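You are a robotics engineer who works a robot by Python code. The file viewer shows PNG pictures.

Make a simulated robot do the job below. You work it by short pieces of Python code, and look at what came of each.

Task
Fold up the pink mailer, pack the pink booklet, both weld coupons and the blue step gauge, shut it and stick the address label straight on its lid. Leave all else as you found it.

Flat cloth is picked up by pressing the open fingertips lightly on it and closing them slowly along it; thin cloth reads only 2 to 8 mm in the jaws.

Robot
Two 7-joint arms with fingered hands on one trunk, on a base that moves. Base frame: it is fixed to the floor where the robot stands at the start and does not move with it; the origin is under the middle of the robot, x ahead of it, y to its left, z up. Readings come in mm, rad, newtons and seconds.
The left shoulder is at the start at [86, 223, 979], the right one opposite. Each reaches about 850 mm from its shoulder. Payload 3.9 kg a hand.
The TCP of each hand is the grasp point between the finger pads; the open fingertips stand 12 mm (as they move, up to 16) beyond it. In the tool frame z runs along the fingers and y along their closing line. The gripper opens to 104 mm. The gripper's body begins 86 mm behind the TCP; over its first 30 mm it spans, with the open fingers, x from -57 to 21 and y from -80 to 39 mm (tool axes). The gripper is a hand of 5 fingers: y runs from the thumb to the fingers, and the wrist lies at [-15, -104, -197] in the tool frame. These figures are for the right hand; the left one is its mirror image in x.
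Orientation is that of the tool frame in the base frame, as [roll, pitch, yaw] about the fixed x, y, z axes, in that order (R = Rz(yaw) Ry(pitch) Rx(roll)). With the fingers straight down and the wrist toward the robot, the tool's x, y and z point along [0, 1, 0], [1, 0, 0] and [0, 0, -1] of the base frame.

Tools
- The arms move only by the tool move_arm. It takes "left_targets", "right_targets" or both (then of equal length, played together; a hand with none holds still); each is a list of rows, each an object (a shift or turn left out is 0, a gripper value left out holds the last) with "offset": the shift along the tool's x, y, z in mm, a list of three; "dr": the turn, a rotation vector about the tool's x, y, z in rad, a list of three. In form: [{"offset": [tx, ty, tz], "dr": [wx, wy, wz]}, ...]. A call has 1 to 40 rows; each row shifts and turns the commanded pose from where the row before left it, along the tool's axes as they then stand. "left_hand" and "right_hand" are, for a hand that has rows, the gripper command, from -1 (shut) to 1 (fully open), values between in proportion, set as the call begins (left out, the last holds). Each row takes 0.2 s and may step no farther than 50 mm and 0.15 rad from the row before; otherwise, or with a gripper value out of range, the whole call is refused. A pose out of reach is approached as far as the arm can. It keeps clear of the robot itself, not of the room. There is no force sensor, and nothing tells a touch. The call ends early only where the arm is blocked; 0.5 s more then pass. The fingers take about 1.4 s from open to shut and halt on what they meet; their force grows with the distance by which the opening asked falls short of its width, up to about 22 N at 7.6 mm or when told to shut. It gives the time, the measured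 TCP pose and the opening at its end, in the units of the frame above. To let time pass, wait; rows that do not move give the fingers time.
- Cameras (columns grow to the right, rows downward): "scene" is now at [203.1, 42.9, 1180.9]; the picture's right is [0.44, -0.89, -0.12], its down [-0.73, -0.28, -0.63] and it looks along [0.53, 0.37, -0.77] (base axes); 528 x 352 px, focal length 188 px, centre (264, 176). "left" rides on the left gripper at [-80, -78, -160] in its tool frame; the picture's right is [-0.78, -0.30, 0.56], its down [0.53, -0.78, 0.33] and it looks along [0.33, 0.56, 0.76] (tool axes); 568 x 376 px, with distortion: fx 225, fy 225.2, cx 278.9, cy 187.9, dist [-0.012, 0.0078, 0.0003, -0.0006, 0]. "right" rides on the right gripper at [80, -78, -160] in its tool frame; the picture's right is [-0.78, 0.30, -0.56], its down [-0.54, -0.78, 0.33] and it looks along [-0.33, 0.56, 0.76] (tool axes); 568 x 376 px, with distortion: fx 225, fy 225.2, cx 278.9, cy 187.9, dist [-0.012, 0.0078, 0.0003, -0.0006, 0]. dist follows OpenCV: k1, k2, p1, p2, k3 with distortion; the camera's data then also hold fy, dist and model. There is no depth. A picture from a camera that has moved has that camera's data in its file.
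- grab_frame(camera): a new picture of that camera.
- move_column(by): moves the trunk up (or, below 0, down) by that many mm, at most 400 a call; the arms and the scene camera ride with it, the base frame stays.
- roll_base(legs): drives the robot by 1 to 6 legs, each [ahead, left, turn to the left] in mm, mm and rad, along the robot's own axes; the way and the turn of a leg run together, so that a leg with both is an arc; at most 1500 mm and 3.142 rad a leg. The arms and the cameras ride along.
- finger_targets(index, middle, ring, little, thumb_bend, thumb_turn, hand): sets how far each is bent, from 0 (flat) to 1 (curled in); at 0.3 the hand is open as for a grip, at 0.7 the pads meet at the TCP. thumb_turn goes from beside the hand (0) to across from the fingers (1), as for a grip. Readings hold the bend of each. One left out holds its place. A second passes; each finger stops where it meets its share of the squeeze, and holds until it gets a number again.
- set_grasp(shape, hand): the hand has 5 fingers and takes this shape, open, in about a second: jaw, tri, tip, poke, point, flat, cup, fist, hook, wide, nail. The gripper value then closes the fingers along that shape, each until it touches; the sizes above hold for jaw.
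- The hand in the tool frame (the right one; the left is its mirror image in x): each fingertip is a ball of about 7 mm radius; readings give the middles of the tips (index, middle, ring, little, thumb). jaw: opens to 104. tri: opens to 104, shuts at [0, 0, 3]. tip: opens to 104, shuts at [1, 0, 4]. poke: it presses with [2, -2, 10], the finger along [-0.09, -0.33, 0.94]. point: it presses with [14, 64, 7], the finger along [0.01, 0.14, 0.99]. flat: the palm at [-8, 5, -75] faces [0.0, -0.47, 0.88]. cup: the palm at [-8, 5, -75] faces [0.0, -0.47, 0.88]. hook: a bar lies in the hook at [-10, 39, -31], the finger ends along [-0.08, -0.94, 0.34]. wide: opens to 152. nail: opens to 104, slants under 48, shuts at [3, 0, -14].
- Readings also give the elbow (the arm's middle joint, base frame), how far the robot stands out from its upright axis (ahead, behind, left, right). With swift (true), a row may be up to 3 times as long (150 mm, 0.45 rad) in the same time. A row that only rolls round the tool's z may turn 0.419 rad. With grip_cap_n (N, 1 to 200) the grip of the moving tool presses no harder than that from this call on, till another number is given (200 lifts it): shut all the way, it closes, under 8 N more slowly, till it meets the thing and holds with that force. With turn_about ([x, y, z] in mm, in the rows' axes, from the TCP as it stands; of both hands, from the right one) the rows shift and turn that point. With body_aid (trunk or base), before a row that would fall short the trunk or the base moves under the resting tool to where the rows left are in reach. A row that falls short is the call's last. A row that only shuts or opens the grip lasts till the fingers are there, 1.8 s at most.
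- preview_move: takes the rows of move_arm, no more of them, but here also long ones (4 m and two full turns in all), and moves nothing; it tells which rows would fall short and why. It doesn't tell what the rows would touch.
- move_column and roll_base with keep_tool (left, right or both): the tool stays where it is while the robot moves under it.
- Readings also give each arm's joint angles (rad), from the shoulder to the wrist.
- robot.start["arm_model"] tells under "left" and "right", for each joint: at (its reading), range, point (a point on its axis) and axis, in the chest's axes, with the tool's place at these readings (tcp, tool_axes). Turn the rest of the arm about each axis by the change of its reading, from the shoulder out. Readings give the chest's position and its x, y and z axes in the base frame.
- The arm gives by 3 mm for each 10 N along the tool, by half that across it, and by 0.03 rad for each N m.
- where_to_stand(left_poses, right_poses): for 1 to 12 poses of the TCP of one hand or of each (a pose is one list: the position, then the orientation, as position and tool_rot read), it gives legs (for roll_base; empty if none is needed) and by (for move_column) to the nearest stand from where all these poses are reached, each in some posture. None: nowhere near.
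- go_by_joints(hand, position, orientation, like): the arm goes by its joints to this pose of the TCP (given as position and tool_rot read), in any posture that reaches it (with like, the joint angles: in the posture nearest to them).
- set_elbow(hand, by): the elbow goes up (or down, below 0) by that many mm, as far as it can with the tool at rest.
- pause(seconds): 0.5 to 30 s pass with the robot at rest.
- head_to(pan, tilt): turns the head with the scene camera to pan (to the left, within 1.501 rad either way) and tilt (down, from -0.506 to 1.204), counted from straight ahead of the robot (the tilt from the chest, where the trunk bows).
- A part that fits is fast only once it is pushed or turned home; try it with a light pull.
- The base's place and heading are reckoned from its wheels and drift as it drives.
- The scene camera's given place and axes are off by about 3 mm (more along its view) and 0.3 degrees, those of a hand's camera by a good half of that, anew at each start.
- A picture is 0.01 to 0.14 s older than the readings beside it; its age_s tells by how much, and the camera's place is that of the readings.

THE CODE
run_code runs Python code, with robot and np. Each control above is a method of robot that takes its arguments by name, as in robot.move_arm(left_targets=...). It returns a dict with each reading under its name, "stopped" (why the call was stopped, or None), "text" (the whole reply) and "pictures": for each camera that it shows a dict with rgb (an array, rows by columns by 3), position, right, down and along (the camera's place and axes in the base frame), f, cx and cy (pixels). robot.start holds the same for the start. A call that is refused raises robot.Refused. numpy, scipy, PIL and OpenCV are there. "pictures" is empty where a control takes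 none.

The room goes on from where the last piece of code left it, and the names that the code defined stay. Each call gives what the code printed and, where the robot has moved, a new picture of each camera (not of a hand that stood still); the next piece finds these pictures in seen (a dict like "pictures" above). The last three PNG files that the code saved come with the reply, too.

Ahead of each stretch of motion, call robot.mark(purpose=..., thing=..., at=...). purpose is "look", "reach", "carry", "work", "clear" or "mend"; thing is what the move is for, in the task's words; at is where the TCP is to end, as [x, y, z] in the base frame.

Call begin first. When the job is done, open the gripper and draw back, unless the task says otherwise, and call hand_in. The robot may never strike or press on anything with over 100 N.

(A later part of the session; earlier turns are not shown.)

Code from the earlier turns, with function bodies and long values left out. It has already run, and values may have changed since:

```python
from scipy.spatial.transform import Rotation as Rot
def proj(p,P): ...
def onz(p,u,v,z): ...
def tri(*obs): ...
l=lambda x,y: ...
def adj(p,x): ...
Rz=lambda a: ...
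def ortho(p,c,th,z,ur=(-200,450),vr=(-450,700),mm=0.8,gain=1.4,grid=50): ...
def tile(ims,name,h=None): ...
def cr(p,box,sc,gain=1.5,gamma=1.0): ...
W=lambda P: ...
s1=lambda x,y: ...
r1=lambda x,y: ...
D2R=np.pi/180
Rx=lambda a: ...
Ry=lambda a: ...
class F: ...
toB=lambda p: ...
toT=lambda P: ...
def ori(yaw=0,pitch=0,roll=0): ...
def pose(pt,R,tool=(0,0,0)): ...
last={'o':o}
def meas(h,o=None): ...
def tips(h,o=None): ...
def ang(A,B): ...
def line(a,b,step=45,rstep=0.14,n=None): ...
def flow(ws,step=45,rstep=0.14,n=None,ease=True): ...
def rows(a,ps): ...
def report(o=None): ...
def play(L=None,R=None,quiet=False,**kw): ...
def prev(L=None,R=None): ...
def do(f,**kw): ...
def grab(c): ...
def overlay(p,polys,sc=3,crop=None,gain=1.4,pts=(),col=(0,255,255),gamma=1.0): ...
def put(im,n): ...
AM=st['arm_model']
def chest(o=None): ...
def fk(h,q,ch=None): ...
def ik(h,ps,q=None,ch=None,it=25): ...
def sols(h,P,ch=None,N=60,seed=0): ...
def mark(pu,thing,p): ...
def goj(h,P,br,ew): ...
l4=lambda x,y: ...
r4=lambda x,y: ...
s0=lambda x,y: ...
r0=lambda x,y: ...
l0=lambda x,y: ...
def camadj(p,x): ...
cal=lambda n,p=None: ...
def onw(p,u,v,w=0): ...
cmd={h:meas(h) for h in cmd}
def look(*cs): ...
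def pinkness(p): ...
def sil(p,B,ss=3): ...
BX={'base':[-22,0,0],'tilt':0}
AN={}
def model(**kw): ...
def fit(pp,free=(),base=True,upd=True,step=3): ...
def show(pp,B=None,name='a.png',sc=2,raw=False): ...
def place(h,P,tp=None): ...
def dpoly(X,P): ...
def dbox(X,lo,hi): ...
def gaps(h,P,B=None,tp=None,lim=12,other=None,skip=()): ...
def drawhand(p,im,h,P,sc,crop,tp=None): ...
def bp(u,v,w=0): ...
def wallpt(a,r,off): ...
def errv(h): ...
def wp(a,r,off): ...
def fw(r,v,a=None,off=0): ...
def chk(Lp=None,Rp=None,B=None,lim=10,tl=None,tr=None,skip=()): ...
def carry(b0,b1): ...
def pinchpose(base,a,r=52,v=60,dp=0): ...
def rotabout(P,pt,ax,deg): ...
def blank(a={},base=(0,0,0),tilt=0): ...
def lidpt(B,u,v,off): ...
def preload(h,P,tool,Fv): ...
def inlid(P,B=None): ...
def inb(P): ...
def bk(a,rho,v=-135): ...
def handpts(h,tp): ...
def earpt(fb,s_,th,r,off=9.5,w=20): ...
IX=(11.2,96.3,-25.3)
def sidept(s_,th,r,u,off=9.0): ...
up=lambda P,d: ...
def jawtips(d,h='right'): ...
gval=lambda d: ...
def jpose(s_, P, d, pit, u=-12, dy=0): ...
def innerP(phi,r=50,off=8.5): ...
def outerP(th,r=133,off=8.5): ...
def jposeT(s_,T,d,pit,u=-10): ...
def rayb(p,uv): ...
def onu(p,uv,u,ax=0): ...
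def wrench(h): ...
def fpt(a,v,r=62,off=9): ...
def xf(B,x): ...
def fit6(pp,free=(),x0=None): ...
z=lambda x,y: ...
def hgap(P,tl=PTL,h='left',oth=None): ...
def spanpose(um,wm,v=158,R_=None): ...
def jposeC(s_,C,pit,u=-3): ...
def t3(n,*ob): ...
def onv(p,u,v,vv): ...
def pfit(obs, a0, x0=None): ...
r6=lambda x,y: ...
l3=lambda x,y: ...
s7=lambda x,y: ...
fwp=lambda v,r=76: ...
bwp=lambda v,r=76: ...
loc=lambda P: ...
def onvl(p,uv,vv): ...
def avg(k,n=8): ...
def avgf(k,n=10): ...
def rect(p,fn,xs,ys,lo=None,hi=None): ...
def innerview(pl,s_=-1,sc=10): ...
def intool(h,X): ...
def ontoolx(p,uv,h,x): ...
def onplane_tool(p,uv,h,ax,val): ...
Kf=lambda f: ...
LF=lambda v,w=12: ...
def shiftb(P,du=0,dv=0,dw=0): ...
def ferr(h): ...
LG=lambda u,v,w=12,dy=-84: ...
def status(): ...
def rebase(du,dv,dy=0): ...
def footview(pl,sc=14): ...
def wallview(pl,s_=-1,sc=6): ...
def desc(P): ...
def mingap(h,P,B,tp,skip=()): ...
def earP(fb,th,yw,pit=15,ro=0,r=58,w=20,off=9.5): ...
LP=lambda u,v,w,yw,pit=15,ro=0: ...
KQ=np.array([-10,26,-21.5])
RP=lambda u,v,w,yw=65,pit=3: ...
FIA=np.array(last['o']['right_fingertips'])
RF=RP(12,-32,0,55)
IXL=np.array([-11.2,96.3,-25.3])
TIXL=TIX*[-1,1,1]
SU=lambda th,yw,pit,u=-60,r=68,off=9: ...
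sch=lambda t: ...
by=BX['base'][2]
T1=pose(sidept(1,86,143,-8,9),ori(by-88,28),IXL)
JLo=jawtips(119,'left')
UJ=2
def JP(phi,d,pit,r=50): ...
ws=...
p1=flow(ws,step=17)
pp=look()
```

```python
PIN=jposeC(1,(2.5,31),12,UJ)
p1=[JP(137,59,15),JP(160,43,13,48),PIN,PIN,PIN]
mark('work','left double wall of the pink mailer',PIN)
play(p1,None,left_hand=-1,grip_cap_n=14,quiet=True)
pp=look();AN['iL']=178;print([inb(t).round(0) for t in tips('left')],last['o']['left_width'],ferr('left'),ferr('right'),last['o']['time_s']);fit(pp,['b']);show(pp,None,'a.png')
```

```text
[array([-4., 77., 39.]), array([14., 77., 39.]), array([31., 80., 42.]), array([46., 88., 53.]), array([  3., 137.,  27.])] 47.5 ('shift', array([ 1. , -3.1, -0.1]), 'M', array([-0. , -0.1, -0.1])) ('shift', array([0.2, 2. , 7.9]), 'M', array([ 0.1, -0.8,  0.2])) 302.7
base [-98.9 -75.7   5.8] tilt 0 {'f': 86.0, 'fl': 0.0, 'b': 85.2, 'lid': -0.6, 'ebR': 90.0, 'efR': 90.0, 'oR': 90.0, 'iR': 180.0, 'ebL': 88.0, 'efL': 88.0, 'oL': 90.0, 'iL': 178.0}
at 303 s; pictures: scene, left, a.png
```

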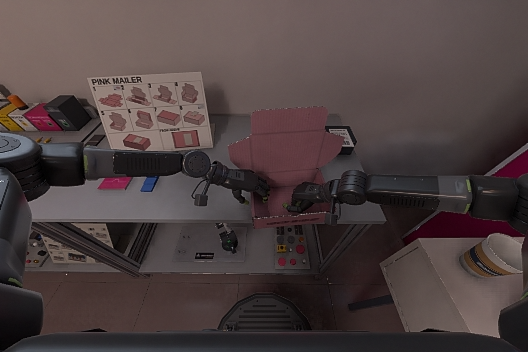

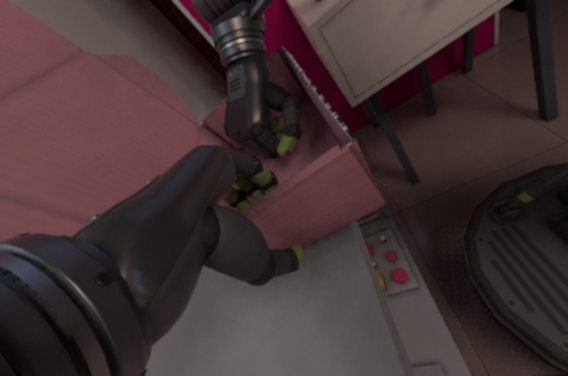

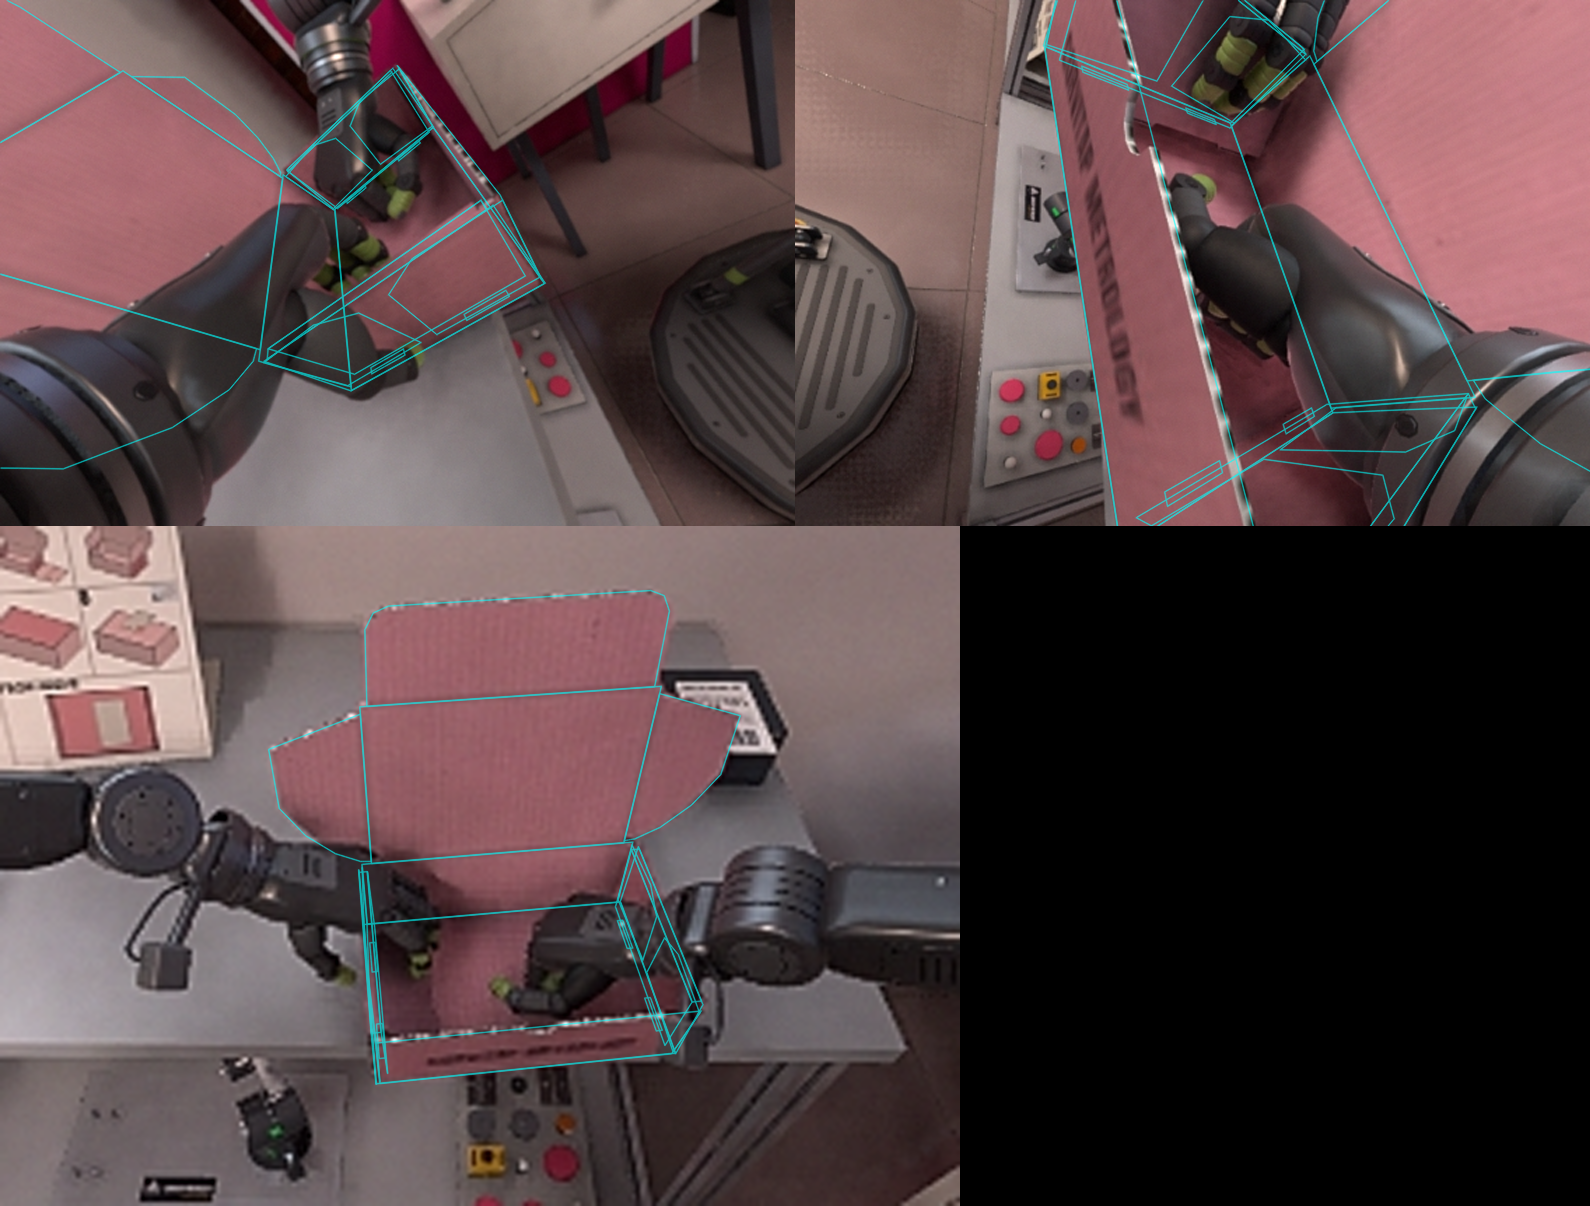

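```python
play([PIN]*5,None,left_hand=-1,grip_cap_n=200,quiet=True)
pp=look();print([inb(t).round(0) for t in tips('left')],last['o']['left_width'],ferr('left'),ferr('right'),last['o']['time_s']);fit(pp,['b']);show(pp,None,'a.png')
```

```text
[array([-2., 92., 36.]), array([15., 91., 37.]), array([31., 93., 39.]), array([45., 90., 52.]), array([  3., 124.,  31.])] 28.2 ('shift', array([ 1.3,  1.3, -1.6]), 'M', array([ 0.1,  0. , -0. ])) ('shift', array([0. , 0.7, 8.8]), 'M', array([ 0.2, -0.7,  0.2])) 305.1
base [-98.8 -78.    6.2] tilt 0 {'f': 86.0, 'fl': 0.0, 'b': 85.7, 'lid': -0.6, 'ebR': 90.0, 'efR': 90.0, 'oR': 90.0, 'iR': 180.0, 'ebL': 88.0, 'efL': 88.0, 'oL': 90.0, 'iL': 178.0}
at 305 s; pictures: scene, left, a.png
```

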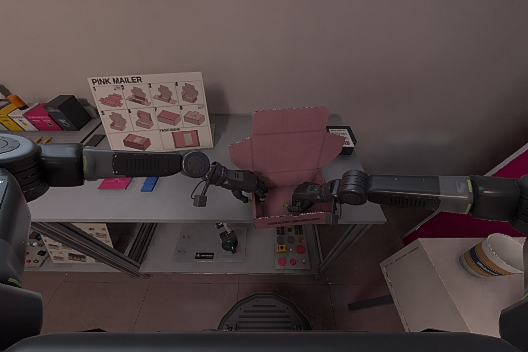

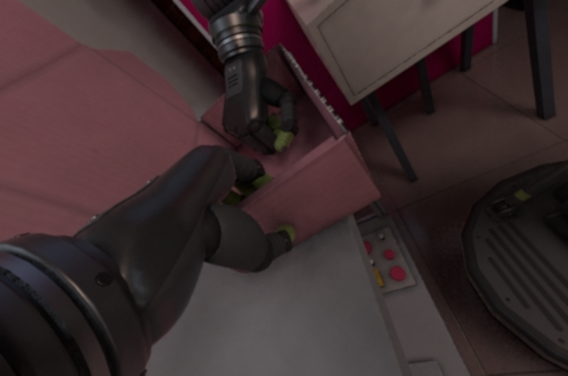

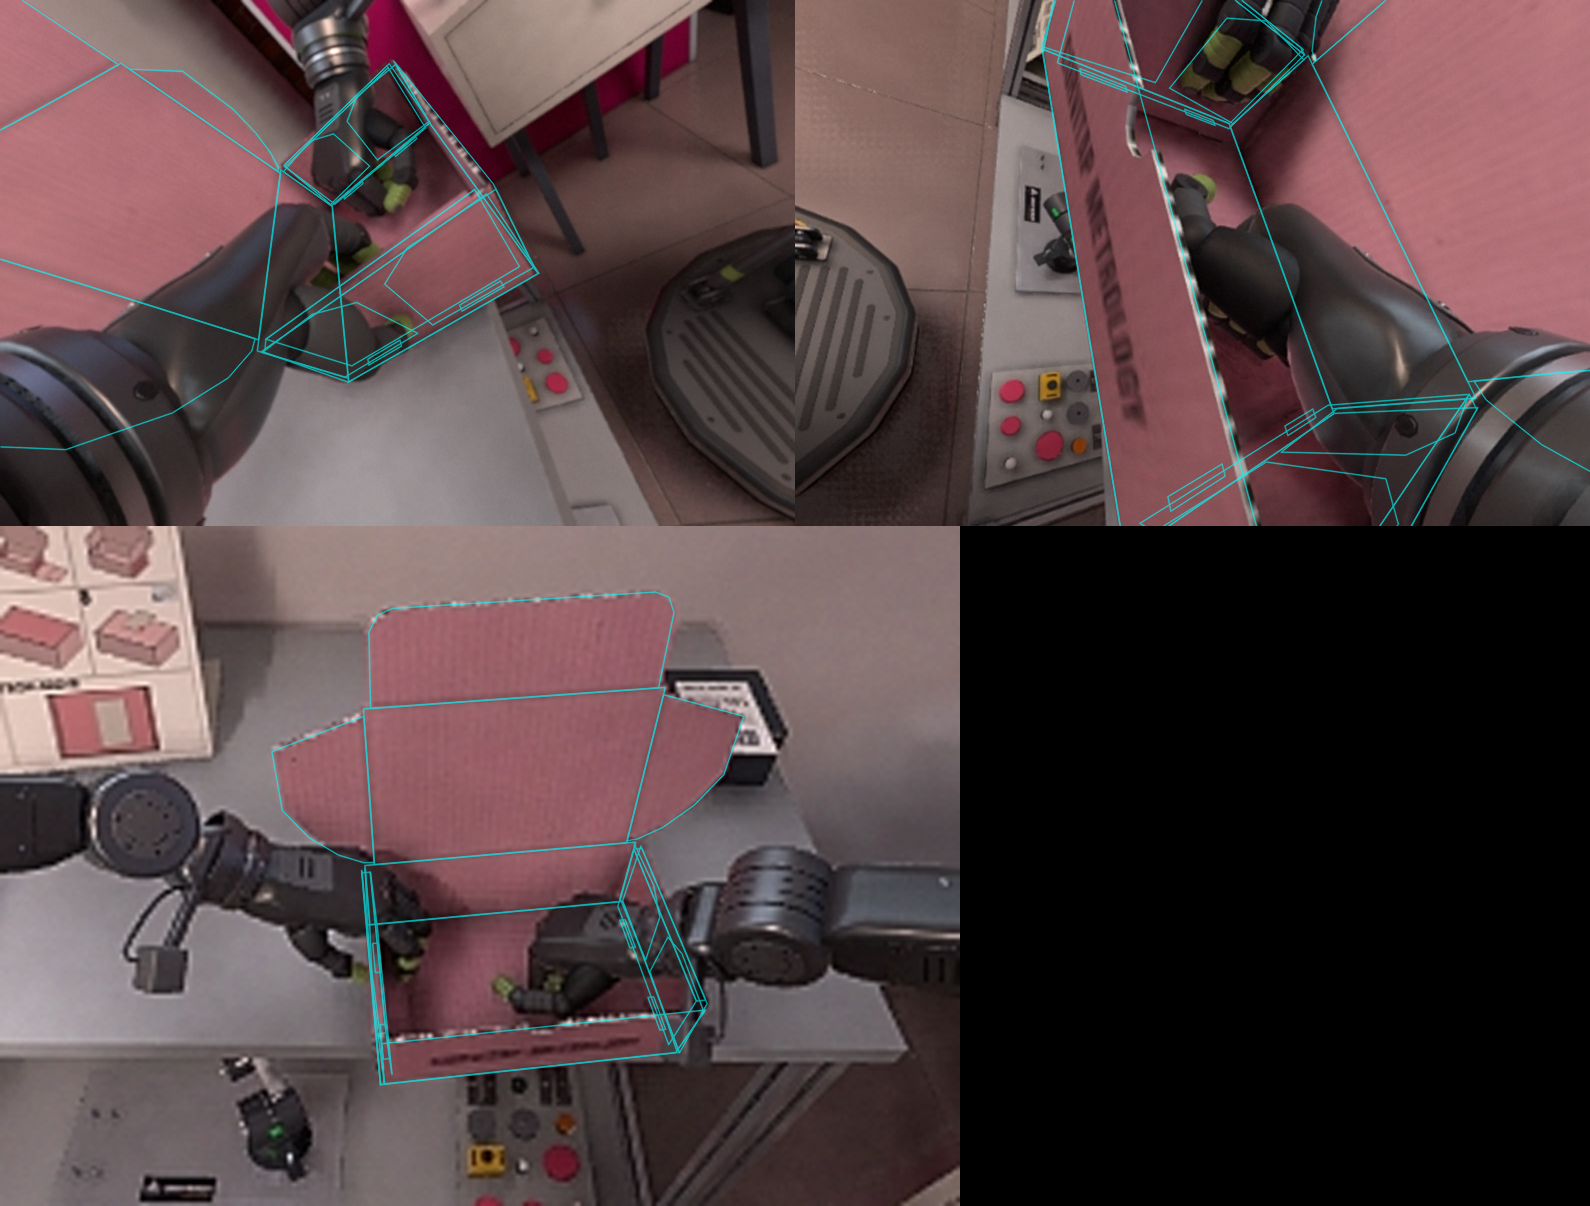

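```python
by=BX['base'][2];AN['iL']=163
pl=avgf('left');pr_=avgf('right')
put(np.hstack([cr(pl,(260,110,400,230),6,2.0),cr(pr_,(200,0,340,120),6,2.6)]),'a.png')
KG=np.array([-4,24,-22.5])
GP=lambda u,w,yw,pit=10,ro=0,v=115.5:pose(bp(u,v,w),ori(BX['base'][2]+yw,pit,ro),KG)
for u in(-48,-56):
  for yw in(0,15,30,45):
    for ro in(0,-10):
        P=GP(u,80,yw,10,ro);q=ik('right',flow([cmd['right'],RP(0,0,110,45),up(P,25),P]))[-1]
        print(u,yw,ro,hgap(P,FIA,'right')[:3],mingap('right',P,model(),FIA,[('sL',''),('oL',''),('iL',''),('efL','')]),q[0].round(2),round(q[1],1),'ix-mid dz',round((P[1]@np.array([17,-2,-3.5]))[2],1))
print(AM['right']['range'])
```

```text
-48 0 0 (7, 't2', 't1') (23, 'f-m3') [ 1.2  0.2 -1.7  2.2  0.3 -1.8  1.7] 0.0 ix-mid dz 3.1
-48 0 -10 (6, 't2', 't1') (23, 'f-m3') [ 1.4  0.1 -1.8  2.1  0.5 -1.9  1.8] 0.0 ix-mid dz 0.1
-48 15 0 (15, 'm1', 'i1') (24, 'f-m3') [ 1.1  0.4 -1.6  2.3  0.3 -1.6  1.4] 0.0 ix-mid dz 3.1
-48 15 -10 (16, 'r1', 'i1') (23, 'f-i3') [ 1.2  0.3 -1.7  2.2  0.3 -1.8  1.4] 0.0 ix-mid dz 0.1
-48 30 0 (9, 'r1', 'i1') (25, 'f-i3') [ 1.1  0.5 -1.5  2.3  0.3 -1.3  1.1] 0.0 ix-mid dz 3.1
-48 30 -10 (11, 'r1', 'i1') (22, 'f-i3') [ 1.1  0.5 -1.6  2.3  0.3 -1.5  1.1] 0.0 ix-mid dz 0.1
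-48 45 0 (5, 'r1', 'i1') (25, 'f-i3') [ 1.1  0.6 -1.5  2.3  0.6 -1.   0.8] 0.0 ix-mid dz 3.1
-48 45 -10 (8, 'r1', 'i1') (22, 'f-i3') [ 1.1  0.6 -1.6  2.3  0.4 -1.2  0.8] 0.0 ix-mid dz 0.1
-56 0 0 (15, 't2', 't1') (19, 'f-m2') [ 1.2  0.2 -1.7  2.2  0.3 -1.9  1.8] 0.0 ix-mid dz 3.1
-56 0 -10 (14, 't2', 't1') (20, 'f-m2') [ 1.4  0.1 -1.9  2.2  0.5 -1.9  1.9] 0.0 ix-mid dz 0.1
-56 15 0 (22, 'm1', 'i1') (20, 'f-m3') [ 1.1  0.4 -1.6  2.3  0.3 -1.6  1.4] 0.0 ix-mid dz 3.1
-56 15 -10 (24, 'r1', 'i1') (20, 'f-m2') [ 1.2  0.3 -1.7  2.3  0.3 -1.8  1.4] 0.0 ix-mid dz 0.1
-56 30 0 (17, 'r1', 'i1') (21, 'f-m3') [ 1.1  0.5 -1.5  2.3  0.3 -1.3  1.1] 0.0 ix-mid dz 3.1
-56 30 -10 (19, 'r1', 'i1') (20, 'f-i2') [ 1.1  0.4 -1.6  2.3  0.3 -1.5  1.1] 0.0 ix-mid dz 0.1
-56 45 0 (13, 'r1', 'i1') (21, 'f-i2') [ 1.1  0.6 -1.5  2.3  0.5 -1.1  0.8] 0.0 ix-mid dz 3.1
-56 45 -10 (16, 'r1', 'i1') (18, 'f-i2') [ 1.1  0.6 -1.6  2.3  0.4 -1.2  0.9] 0.0 ix-mid dz 0.1
[[-1.15192, 2.96706], [-0.40143, 2.56563], [-2.56563, 2.56563], [0.03491, 2.51327], [-2.86234, 2.86234], [-2.00713, 2.00713], [-3.00197, 3.00197]]
at 305 s; pictures: a.png
```

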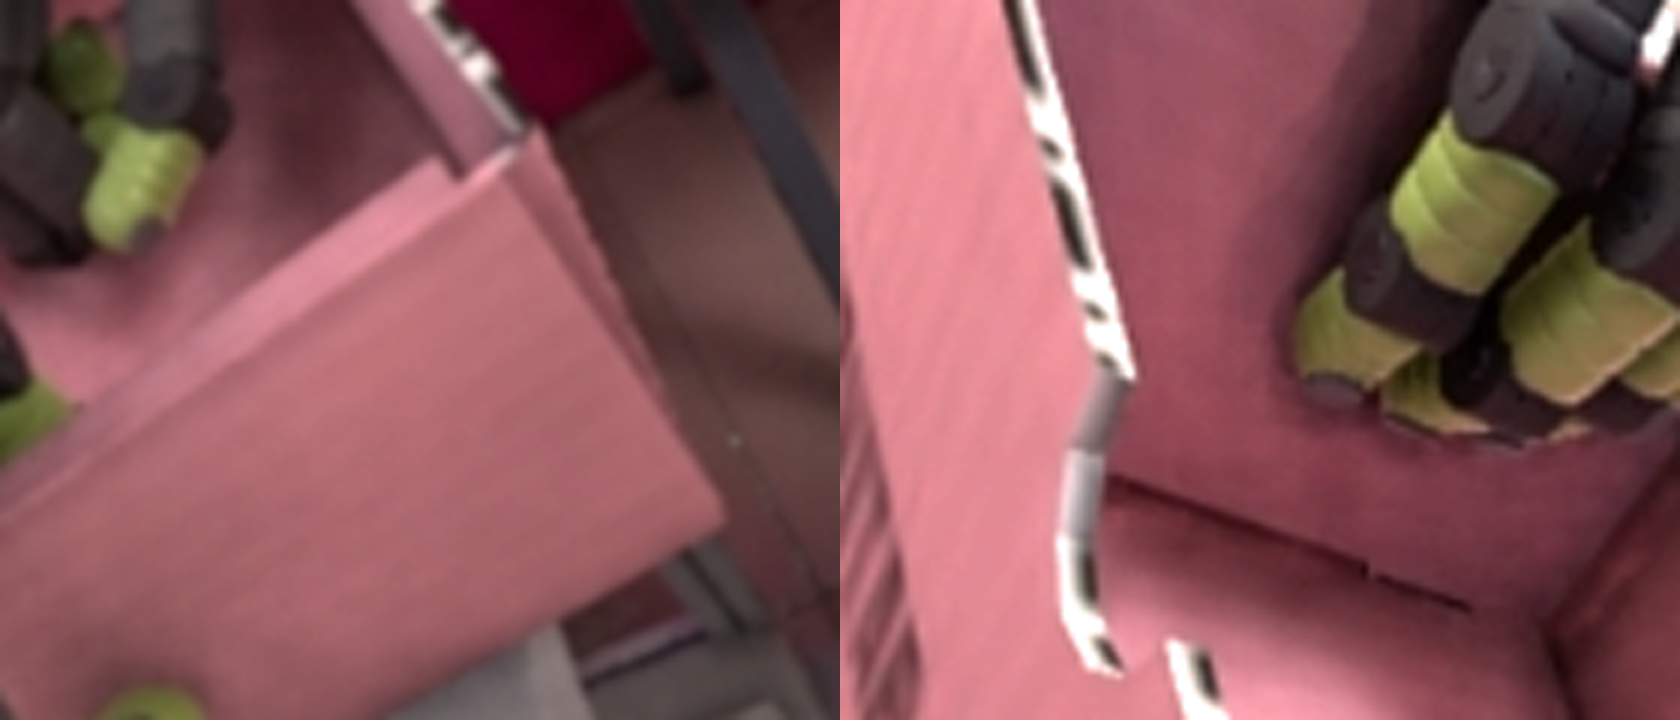

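```python
piv=tips('left')[4]+Rz(by*D2R)@np.array([0,-7,0.]);ax=Rz(by*D2R)@np.array([1,0,0.])
def rotP(P,pt,ax,deg):
    Rm=Rot.from_rotvec(np.array(ax)*deg*D2R).as_matrix();return (Rm@(P[0]-pt)+pt,Rm@P[1])
seqL=[up(rotP(PIN,piv,ax,-a),a/16) for a in(4,8,12,16)]
print(desc(seqL[-1]),mingap('left',seqL[-1],model(),None,[('iL','i3'),('iL','m3'),('iL','r3'),('iL','l3'),('oL','t2'),('efL','t2'),('ebL','t2')]))
mark('work','tabs of the left inner panel',seqL[-1])
play(seqL+[seqL[-1]],None,quiet=True)
print([inb(t).round(0) for t in tips('left')],last['o']['left_width'],ferr('left'),ferr('right'),last['o']['time_s'])
pl=avgf('left');pr_=avgf('right')
put(np.hstack([cr(pl,(260,90,400,210),6,2.0),cr(pr_,(200,0,340,120),6,2.6)]),'a.png')
```

```text
(array([  3., 121.,  36.]), 'yaw,roll,pitch', array([-91.,   0.,  28.])) (-2, 'iL-l2')
[array([-2., 98., 41.]), array([14., 98., 42.]), array([31., 99., 46.]), array([45., 99., 58.]), array([  3., 126.,  30.])] 26.1 ('shift', array([ 0.7,  1.8, -3.3]), 'M', array([ 0.5, -0.1, -0.1])) ('shift', array([ 1.7, -0.4,  8.4]), 'M', array([ 0.3, -0.9, -0.1])) 306.6
at 307 s; pictures: scene, left, a.png
```

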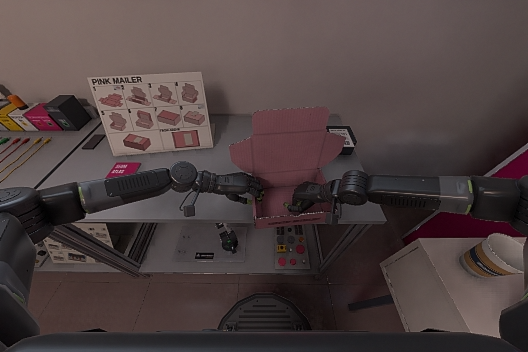

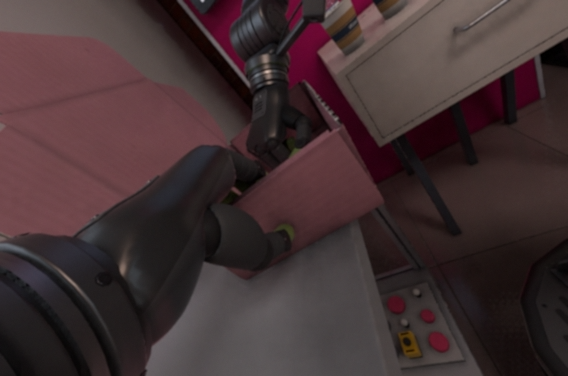

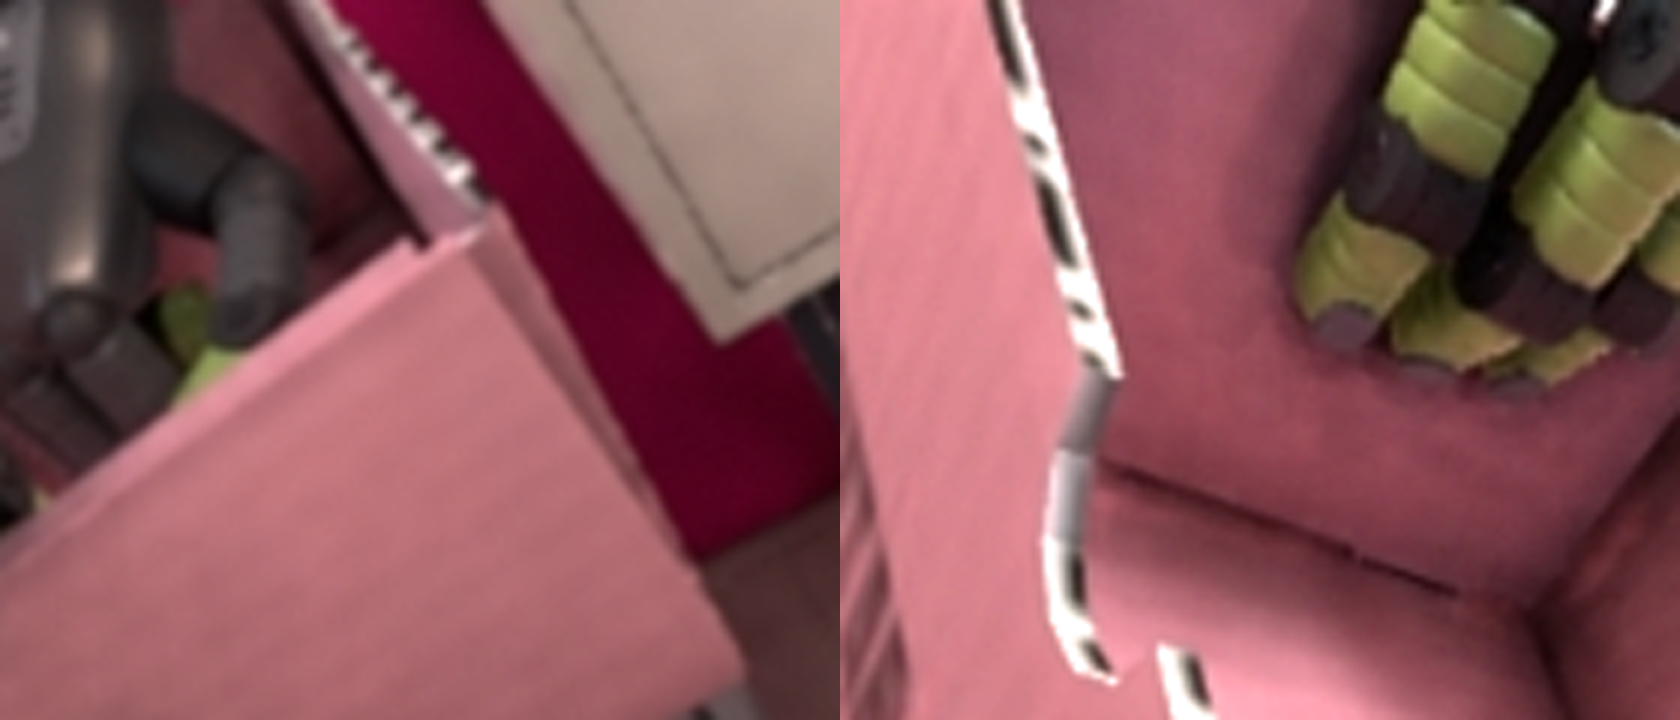

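```python
TR=FIA.copy();TR[0]=IX
XP=lambda v,w=9,u=2,yw=82,pit=-4:pose(bp(u,v,w),ori(BX['base'][2]+yw,pit),IX)
X0=XP(44,50,0,72,0)
p1=flow([cmd['right'],up(RF,12),X0],step=25);p2=flow([X0,XP(62,16),XP(80,9.5)],step=20);p3=line(XP(80,9.5),XP(108,9),n=4)
print(inb(X0[0]+X0[1]@KQ).round(0),inb(XP(100)[0]+XP(100)[1]@KQ).round(0))
chk(None,p2+p3,model(iL=168),7,tr=TR,skip=('table',));print([hgap(P,TR,'right')[:3] for P in p2+p3]);o=prev(None,p1+p2+p3)
```

```text
[ -2. -29.  46.] [13. 27. 10.]
3 ['R:floor-i3 4']
4 ['R:floor-i3 2']
5 ['R:floor-i3 2', 'R:iL-i3 4']
6 ['R:floor-i3 2', 'R:iL-i3 -2']
7 ['R:floor-i3 2', 'R:iL-i3 -5', 'R:hand-i2 3']
8 ['R:floor-i3 2', 'R:ebL-i3 5', 'R:oL-i3 5', 'R:iL-i3 -7', 'R:hand-i2 -2']
[(37, 'i3', 'm3'), (34, 'i3', 'i3'), (30, 'i3', 'i3'), (24, 'i3', 'i3'), (19, 'i2', 'i3'), (13, 'i2', 'i3'), (8, 'i2', 'i3'), (3, 'i2', 'i3'), (-2, 'i2', 'i3')]
every row is in reach
right fingertips at the last pose, as now bent (base frame): [[424.0, 39.0, 931.0], [440.0, 42.0, 930.0], [455.0, 46.0, 935.0], [465.0, 50.0, 940.0], [376.0, 73.0, 924.0]]
at 307 s; pictures: scene
```

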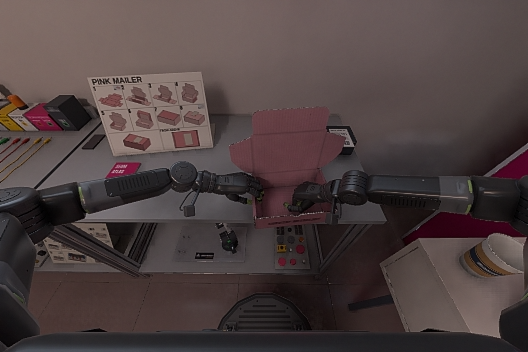

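```python
XP=lambda v,w=9,u=-11,yw=84,pit=-2:pose(bp(u,v,w),ori(BX['base'][2]+yw,pit),IX)
X0=XP(44,50,-6,74,0)
p1=flow([cmd['right'],up(RF,12),X0],step=25);p2=flow([X0,XP(62,17),XP(80,10)],step=20);p3=line(XP(80,10),XP(108,9.5),n=4)
print([hgap(P,TR,'right')[0] for P in p2+p3],mingap('right',p3[-1],model(iL=178),TR,[('floor',''),('table',''),('iL','i3'),('oL','i3'),('efL','i3'),('ebL','i3')]))
mark('reach','foot of the left inner panel',p2[-1])
play(None,p1,quiet=True);do('finger_targets',index=0,hand='right');play(None,p2,quiet=True)
print(last['o']['right_fingertips'][0],inb(tips('right')[0]).round(1),[inb(t).round(0) for t in tips('left')],last['o']['left_width'])
pp=look();fit(pp,['b']);show(pp,model(iL=168),'a.png')
```

```text
[38, 33, 30, 25, 21, 15, 10, 6, 2] (9, 'iL-i2')
[8.6, 23.9, -18.3] [-15.4   7.1   6.4] [array([-3., 96., 41.]), array([13., 95., 43.]), array([29., 96., 44.]), array([46., 96., 58.]), array([  3., 122.,  30.])] 22.5
base [-92.6 -84.5   8.9] tilt 0 {'f': 86.0, 'fl': 0.0, 'b': 85.4, 'lid': -0.6, 'ebR': 90.0, 'efR': 90.0, 'oR': 90.0, 'iR': 180.0, 'ebL': 88.0, 'efL': 88.0, 'oL': 90.0, 'iL': 163.0}
at 311 s; pictures: scene, right, left, a.png
```

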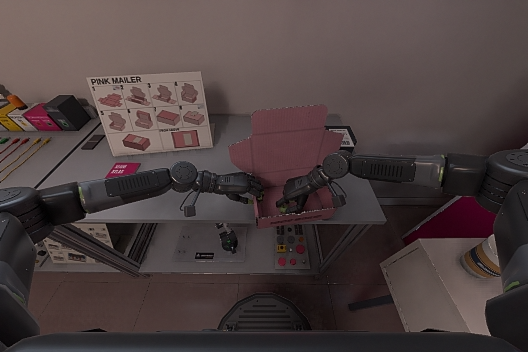

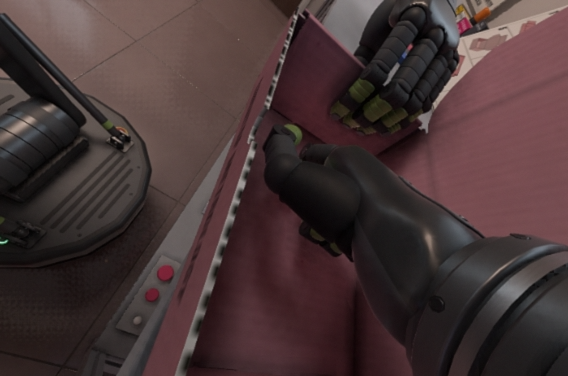

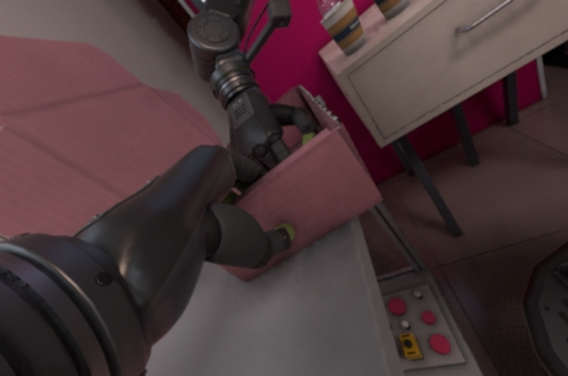

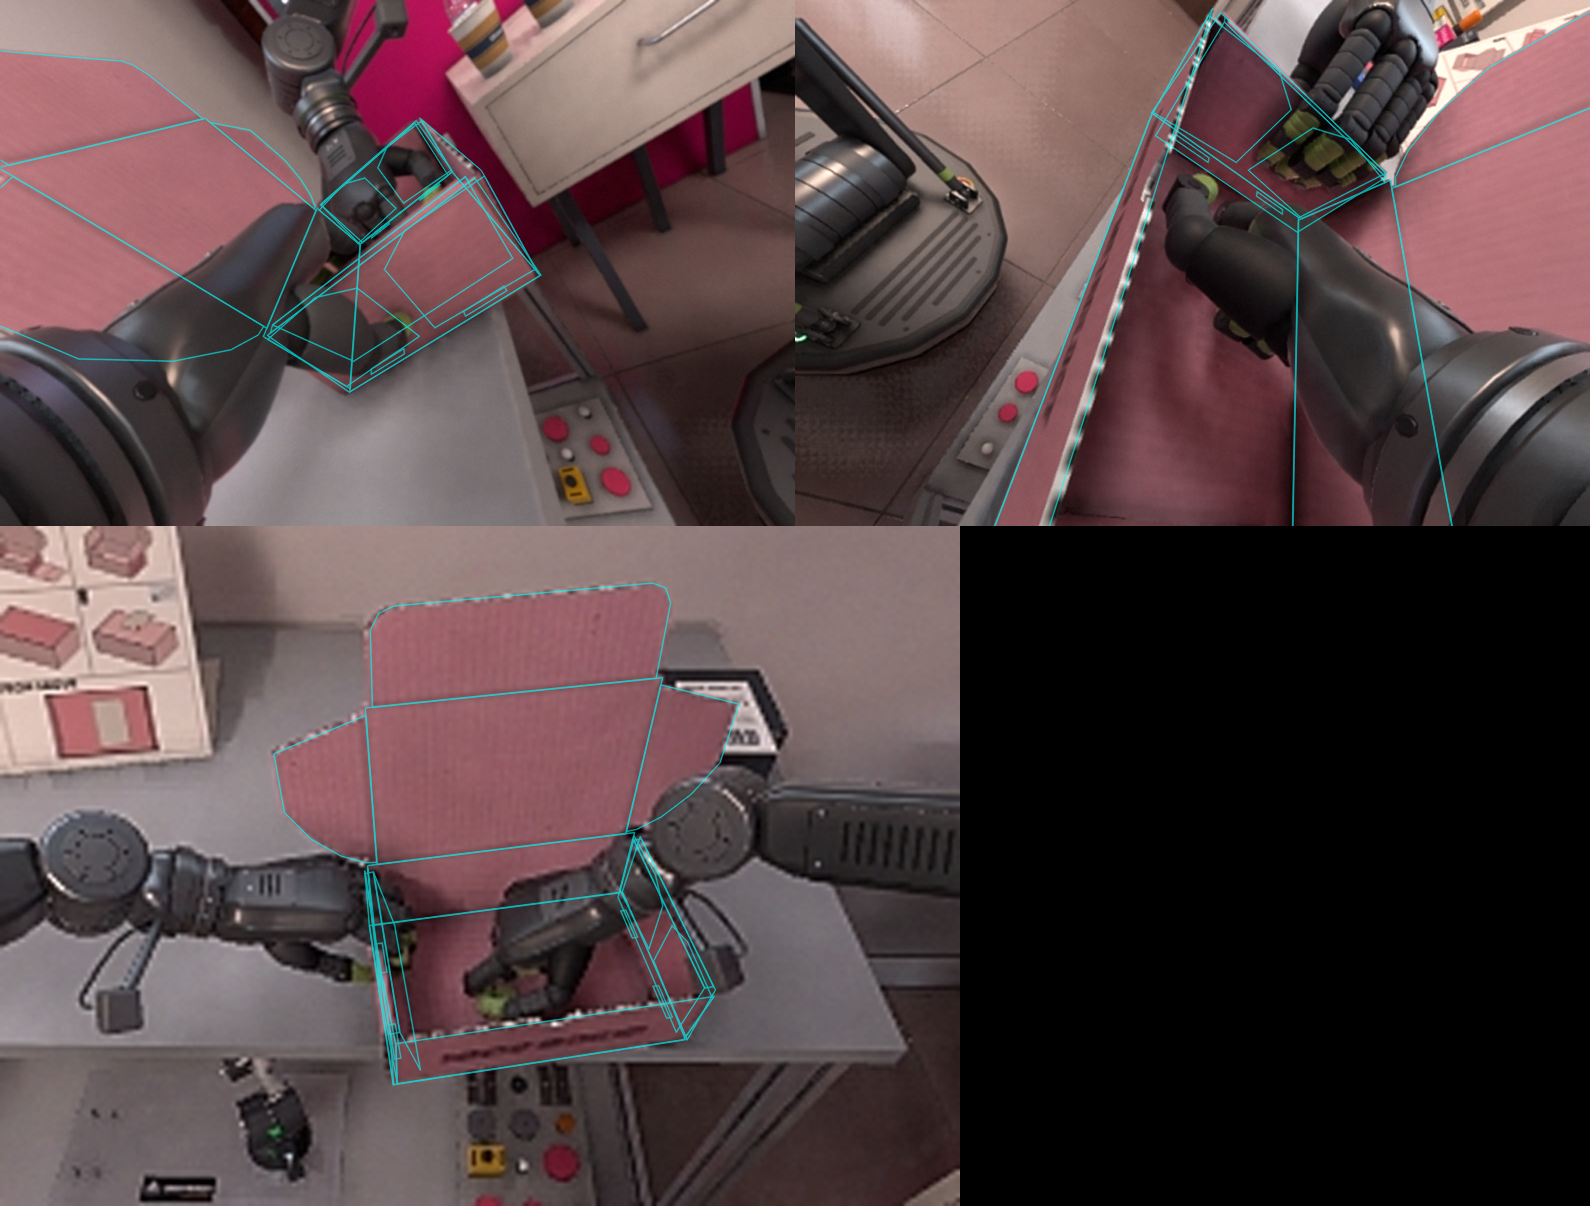

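```python
by=BX['base'][2]
X0=XP(52,50,-11,80,0)
mark('mend','right index over the floor',X0)
play(None,line(cmd['right'],X0,n=2),quiet=True);print(last['o']['right_fingertips'][0])
do('finger_targets',index=0,hand='right');print(last['o']['right_fingertips'][0],last['o']['time_s'])
print([inb(t).round(0) for t in tips('left')],last['o']['left_width'])
```

```text
[7.6, 49.8, -14.3]
[9.9, 69.9, -13.5] 313.2
[array([ -1., 102.,  43.]), array([ 14., 101.,  42.]), array([ 31., 101.,  47.]), array([ 47., 101.,  59.]), array([  4., 127.,  31.])] 21.5
at 313 s; pictures: scene, right
```

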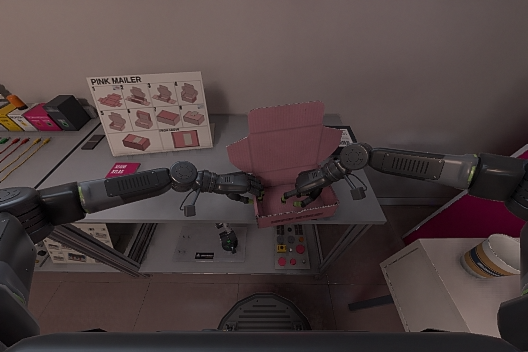

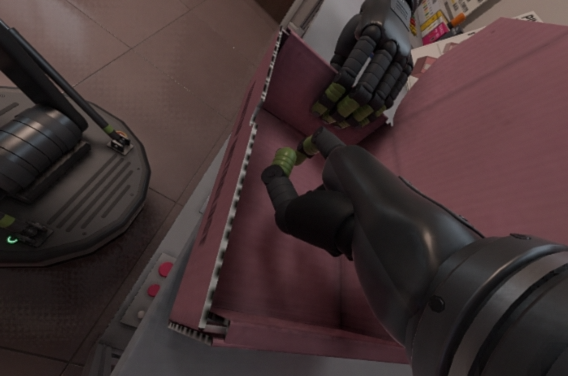

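```python
pp=look();AN['iL']=172;B6,x6=fit6(pp,['b']);show(pp,B6,'a.png')
print(last['o']['right_fingertips'],last['o']['right_bend'],ferr('left'),ferr('right'))
pr_=avgf('right');put(cr(pr_,(240,10,420,170),6,2.8),'b.png')
```

```text
shift [2.5 0.5 2.9] rot [-0.2 -0.2  0.5] {'b': np.float64(84.9)} cost 48159 46204
[[9.9, 69.9, -13.5], [-10.2, -6.9, -57.1], [-25.5, -10.0, -61.8], [-35.9, -9.8, -67.1], [31.1, 37.3, -39.2]] [0.25, 1.0, 1.0, 1.0, 1.0, 0.78] ('shift', array([ 1.7, -3.8, -1.2]), 'M', array([ 0.3, -0.1, -0.1])) ('shift', array([-1.9,  0.7, -2.8]), 'M', array([0.2, 0. , 0.1]))
at 313 s; pictures: a.png, b.png
```

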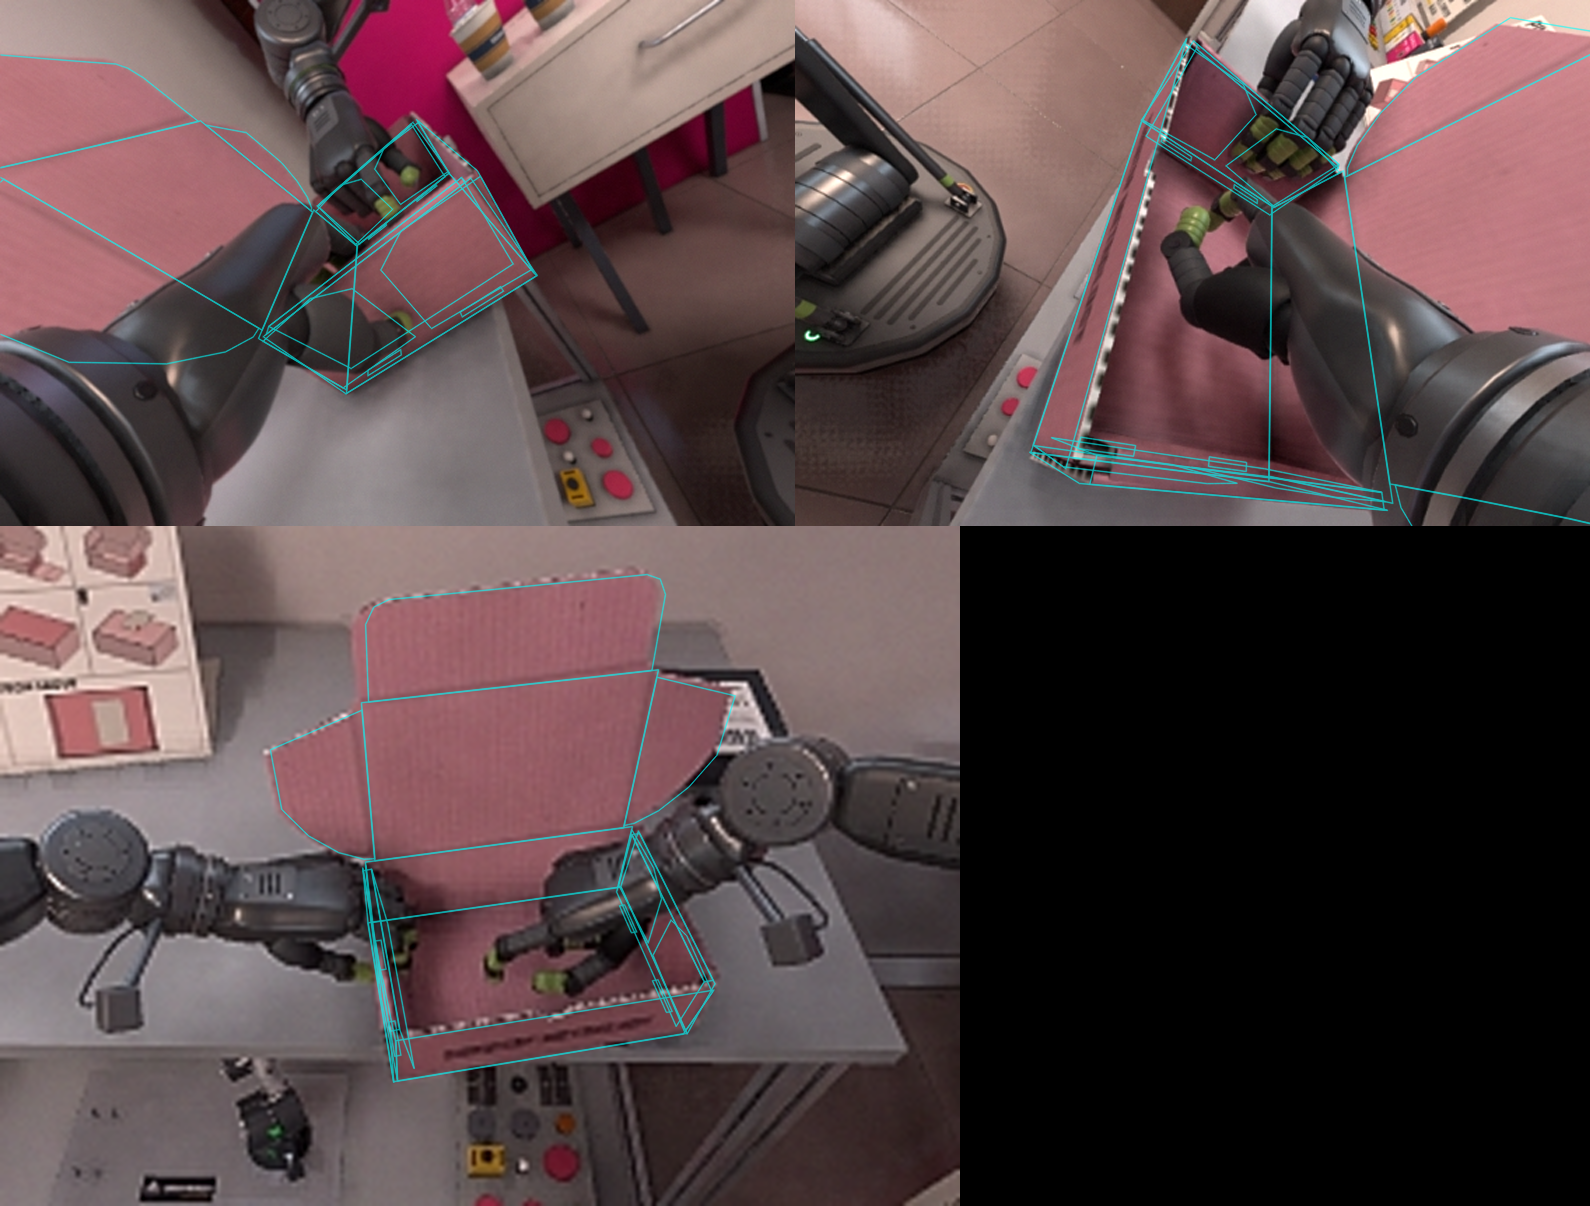

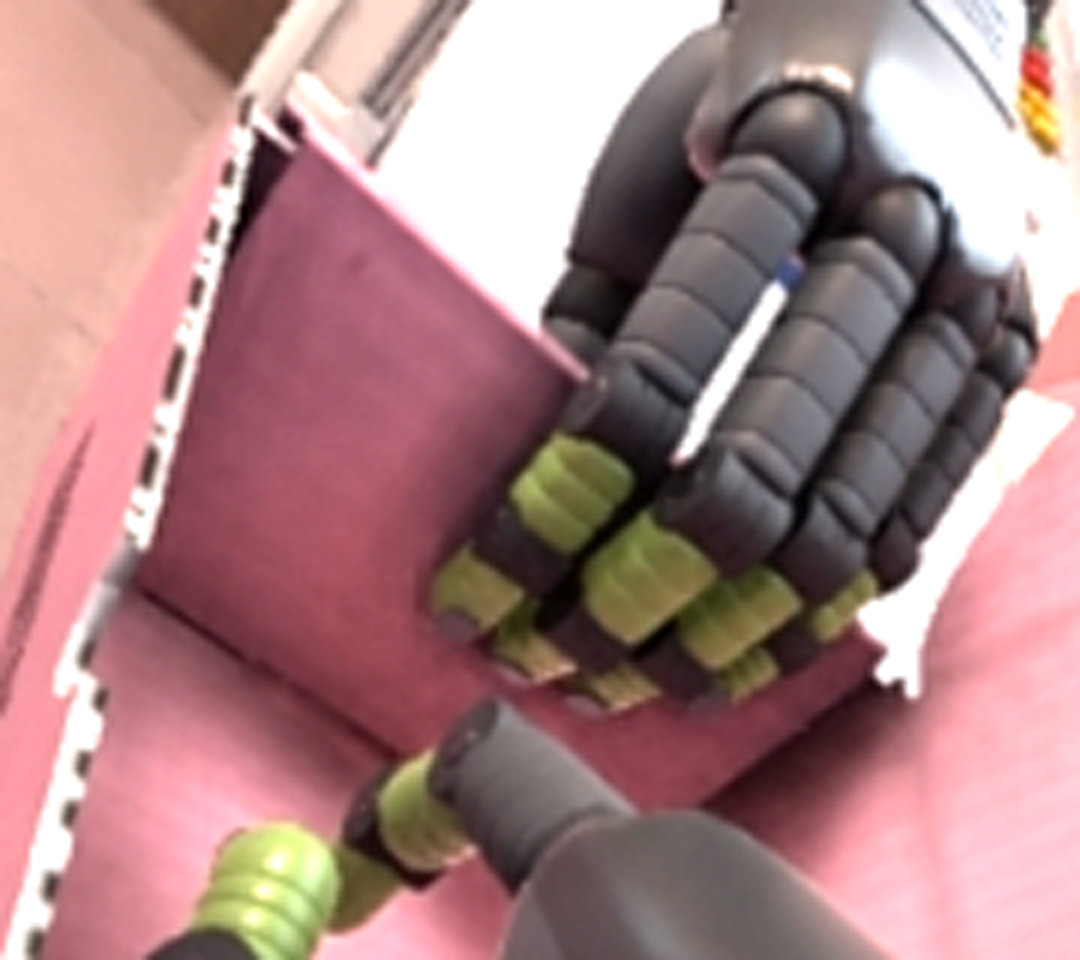

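```python
rebase(2,0,0.4);by=BX['base'][2]
mark('reach','foot of the left inner panel',XP(84,13))
play(None,line(cmd['right'],XP(72,27),n=4),quiet=True);print(last['o']['right_fingertips'],inb(tips('right')[0]).round(1),last['o']['time_s'])
```

```text
[[10.5, 88.2, -17.4], [-10.2, -6.9, -57.1], [-25.5, -10.0, -61.8], [-35.9, -9.8, -67.1], [21.7, 36.6, -35.3]] [-13.6  64.2  16.7] 314.5
at 314 s; pictures: scene, right
```

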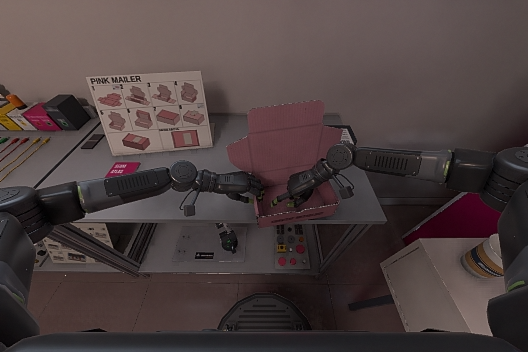

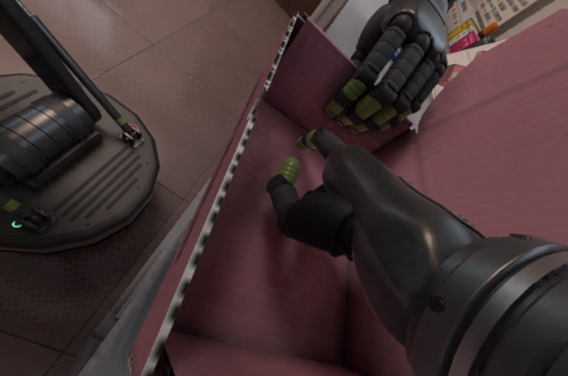

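```python
pr=[XP(76,24),XP(81,19),XP(87,15),XP(94,13),XP(100,12.5),XP(105,12.5),XP(109,12.5)]
mark('work','foot of the left inner panel',pr[-1])
play(None,pr,quiet=True)
pp=look();AN['iL']=180;fit(pp,['b'])
print(last['o']['right_fingertips'][0],inb(tips('right')[0]).round(1),[inb(t).round(0) for t in tips('left')],last['o']['left_width'],ferr('left'),ferr('right'))
show(pp,None,'a.png');pr_=avgf('right');put(wallview(pr_,1),'b.png')
```

```text
base [-89.8 -82.7   8. ] tilt 0 {'f': 86.0, 'fl': 0.0, 'b': 87.1, 'lid': -0.6, 'ebR': 90.0, 'efR': 90.0, 'oR': 90.0, 'iR': 180.0, 'ebL': 88.0, 'efL': 88.0, 'oL': 90.0, 'iL': 180.0}
[11.1, 93.4, -21.1] [-14.7 101.1   9.5] [array([ -8., 108.,  40.]), array([  9., 107.,  42.]), array([ 25., 106.,  44.]), array([ 40., 104.,  58.]), array([ -0., 129.,  30.])] 16.7 ('shift', array([ 0.5, -0.3, -2.2]), 'M', array([ 0.4, -0. , -0.1])) ('shift', array([-0., -3., -0.]), 'M', array([ 0.4, -0. , -0. ]))
at 316 s; pictures: scene, right, a.png, b.png
```

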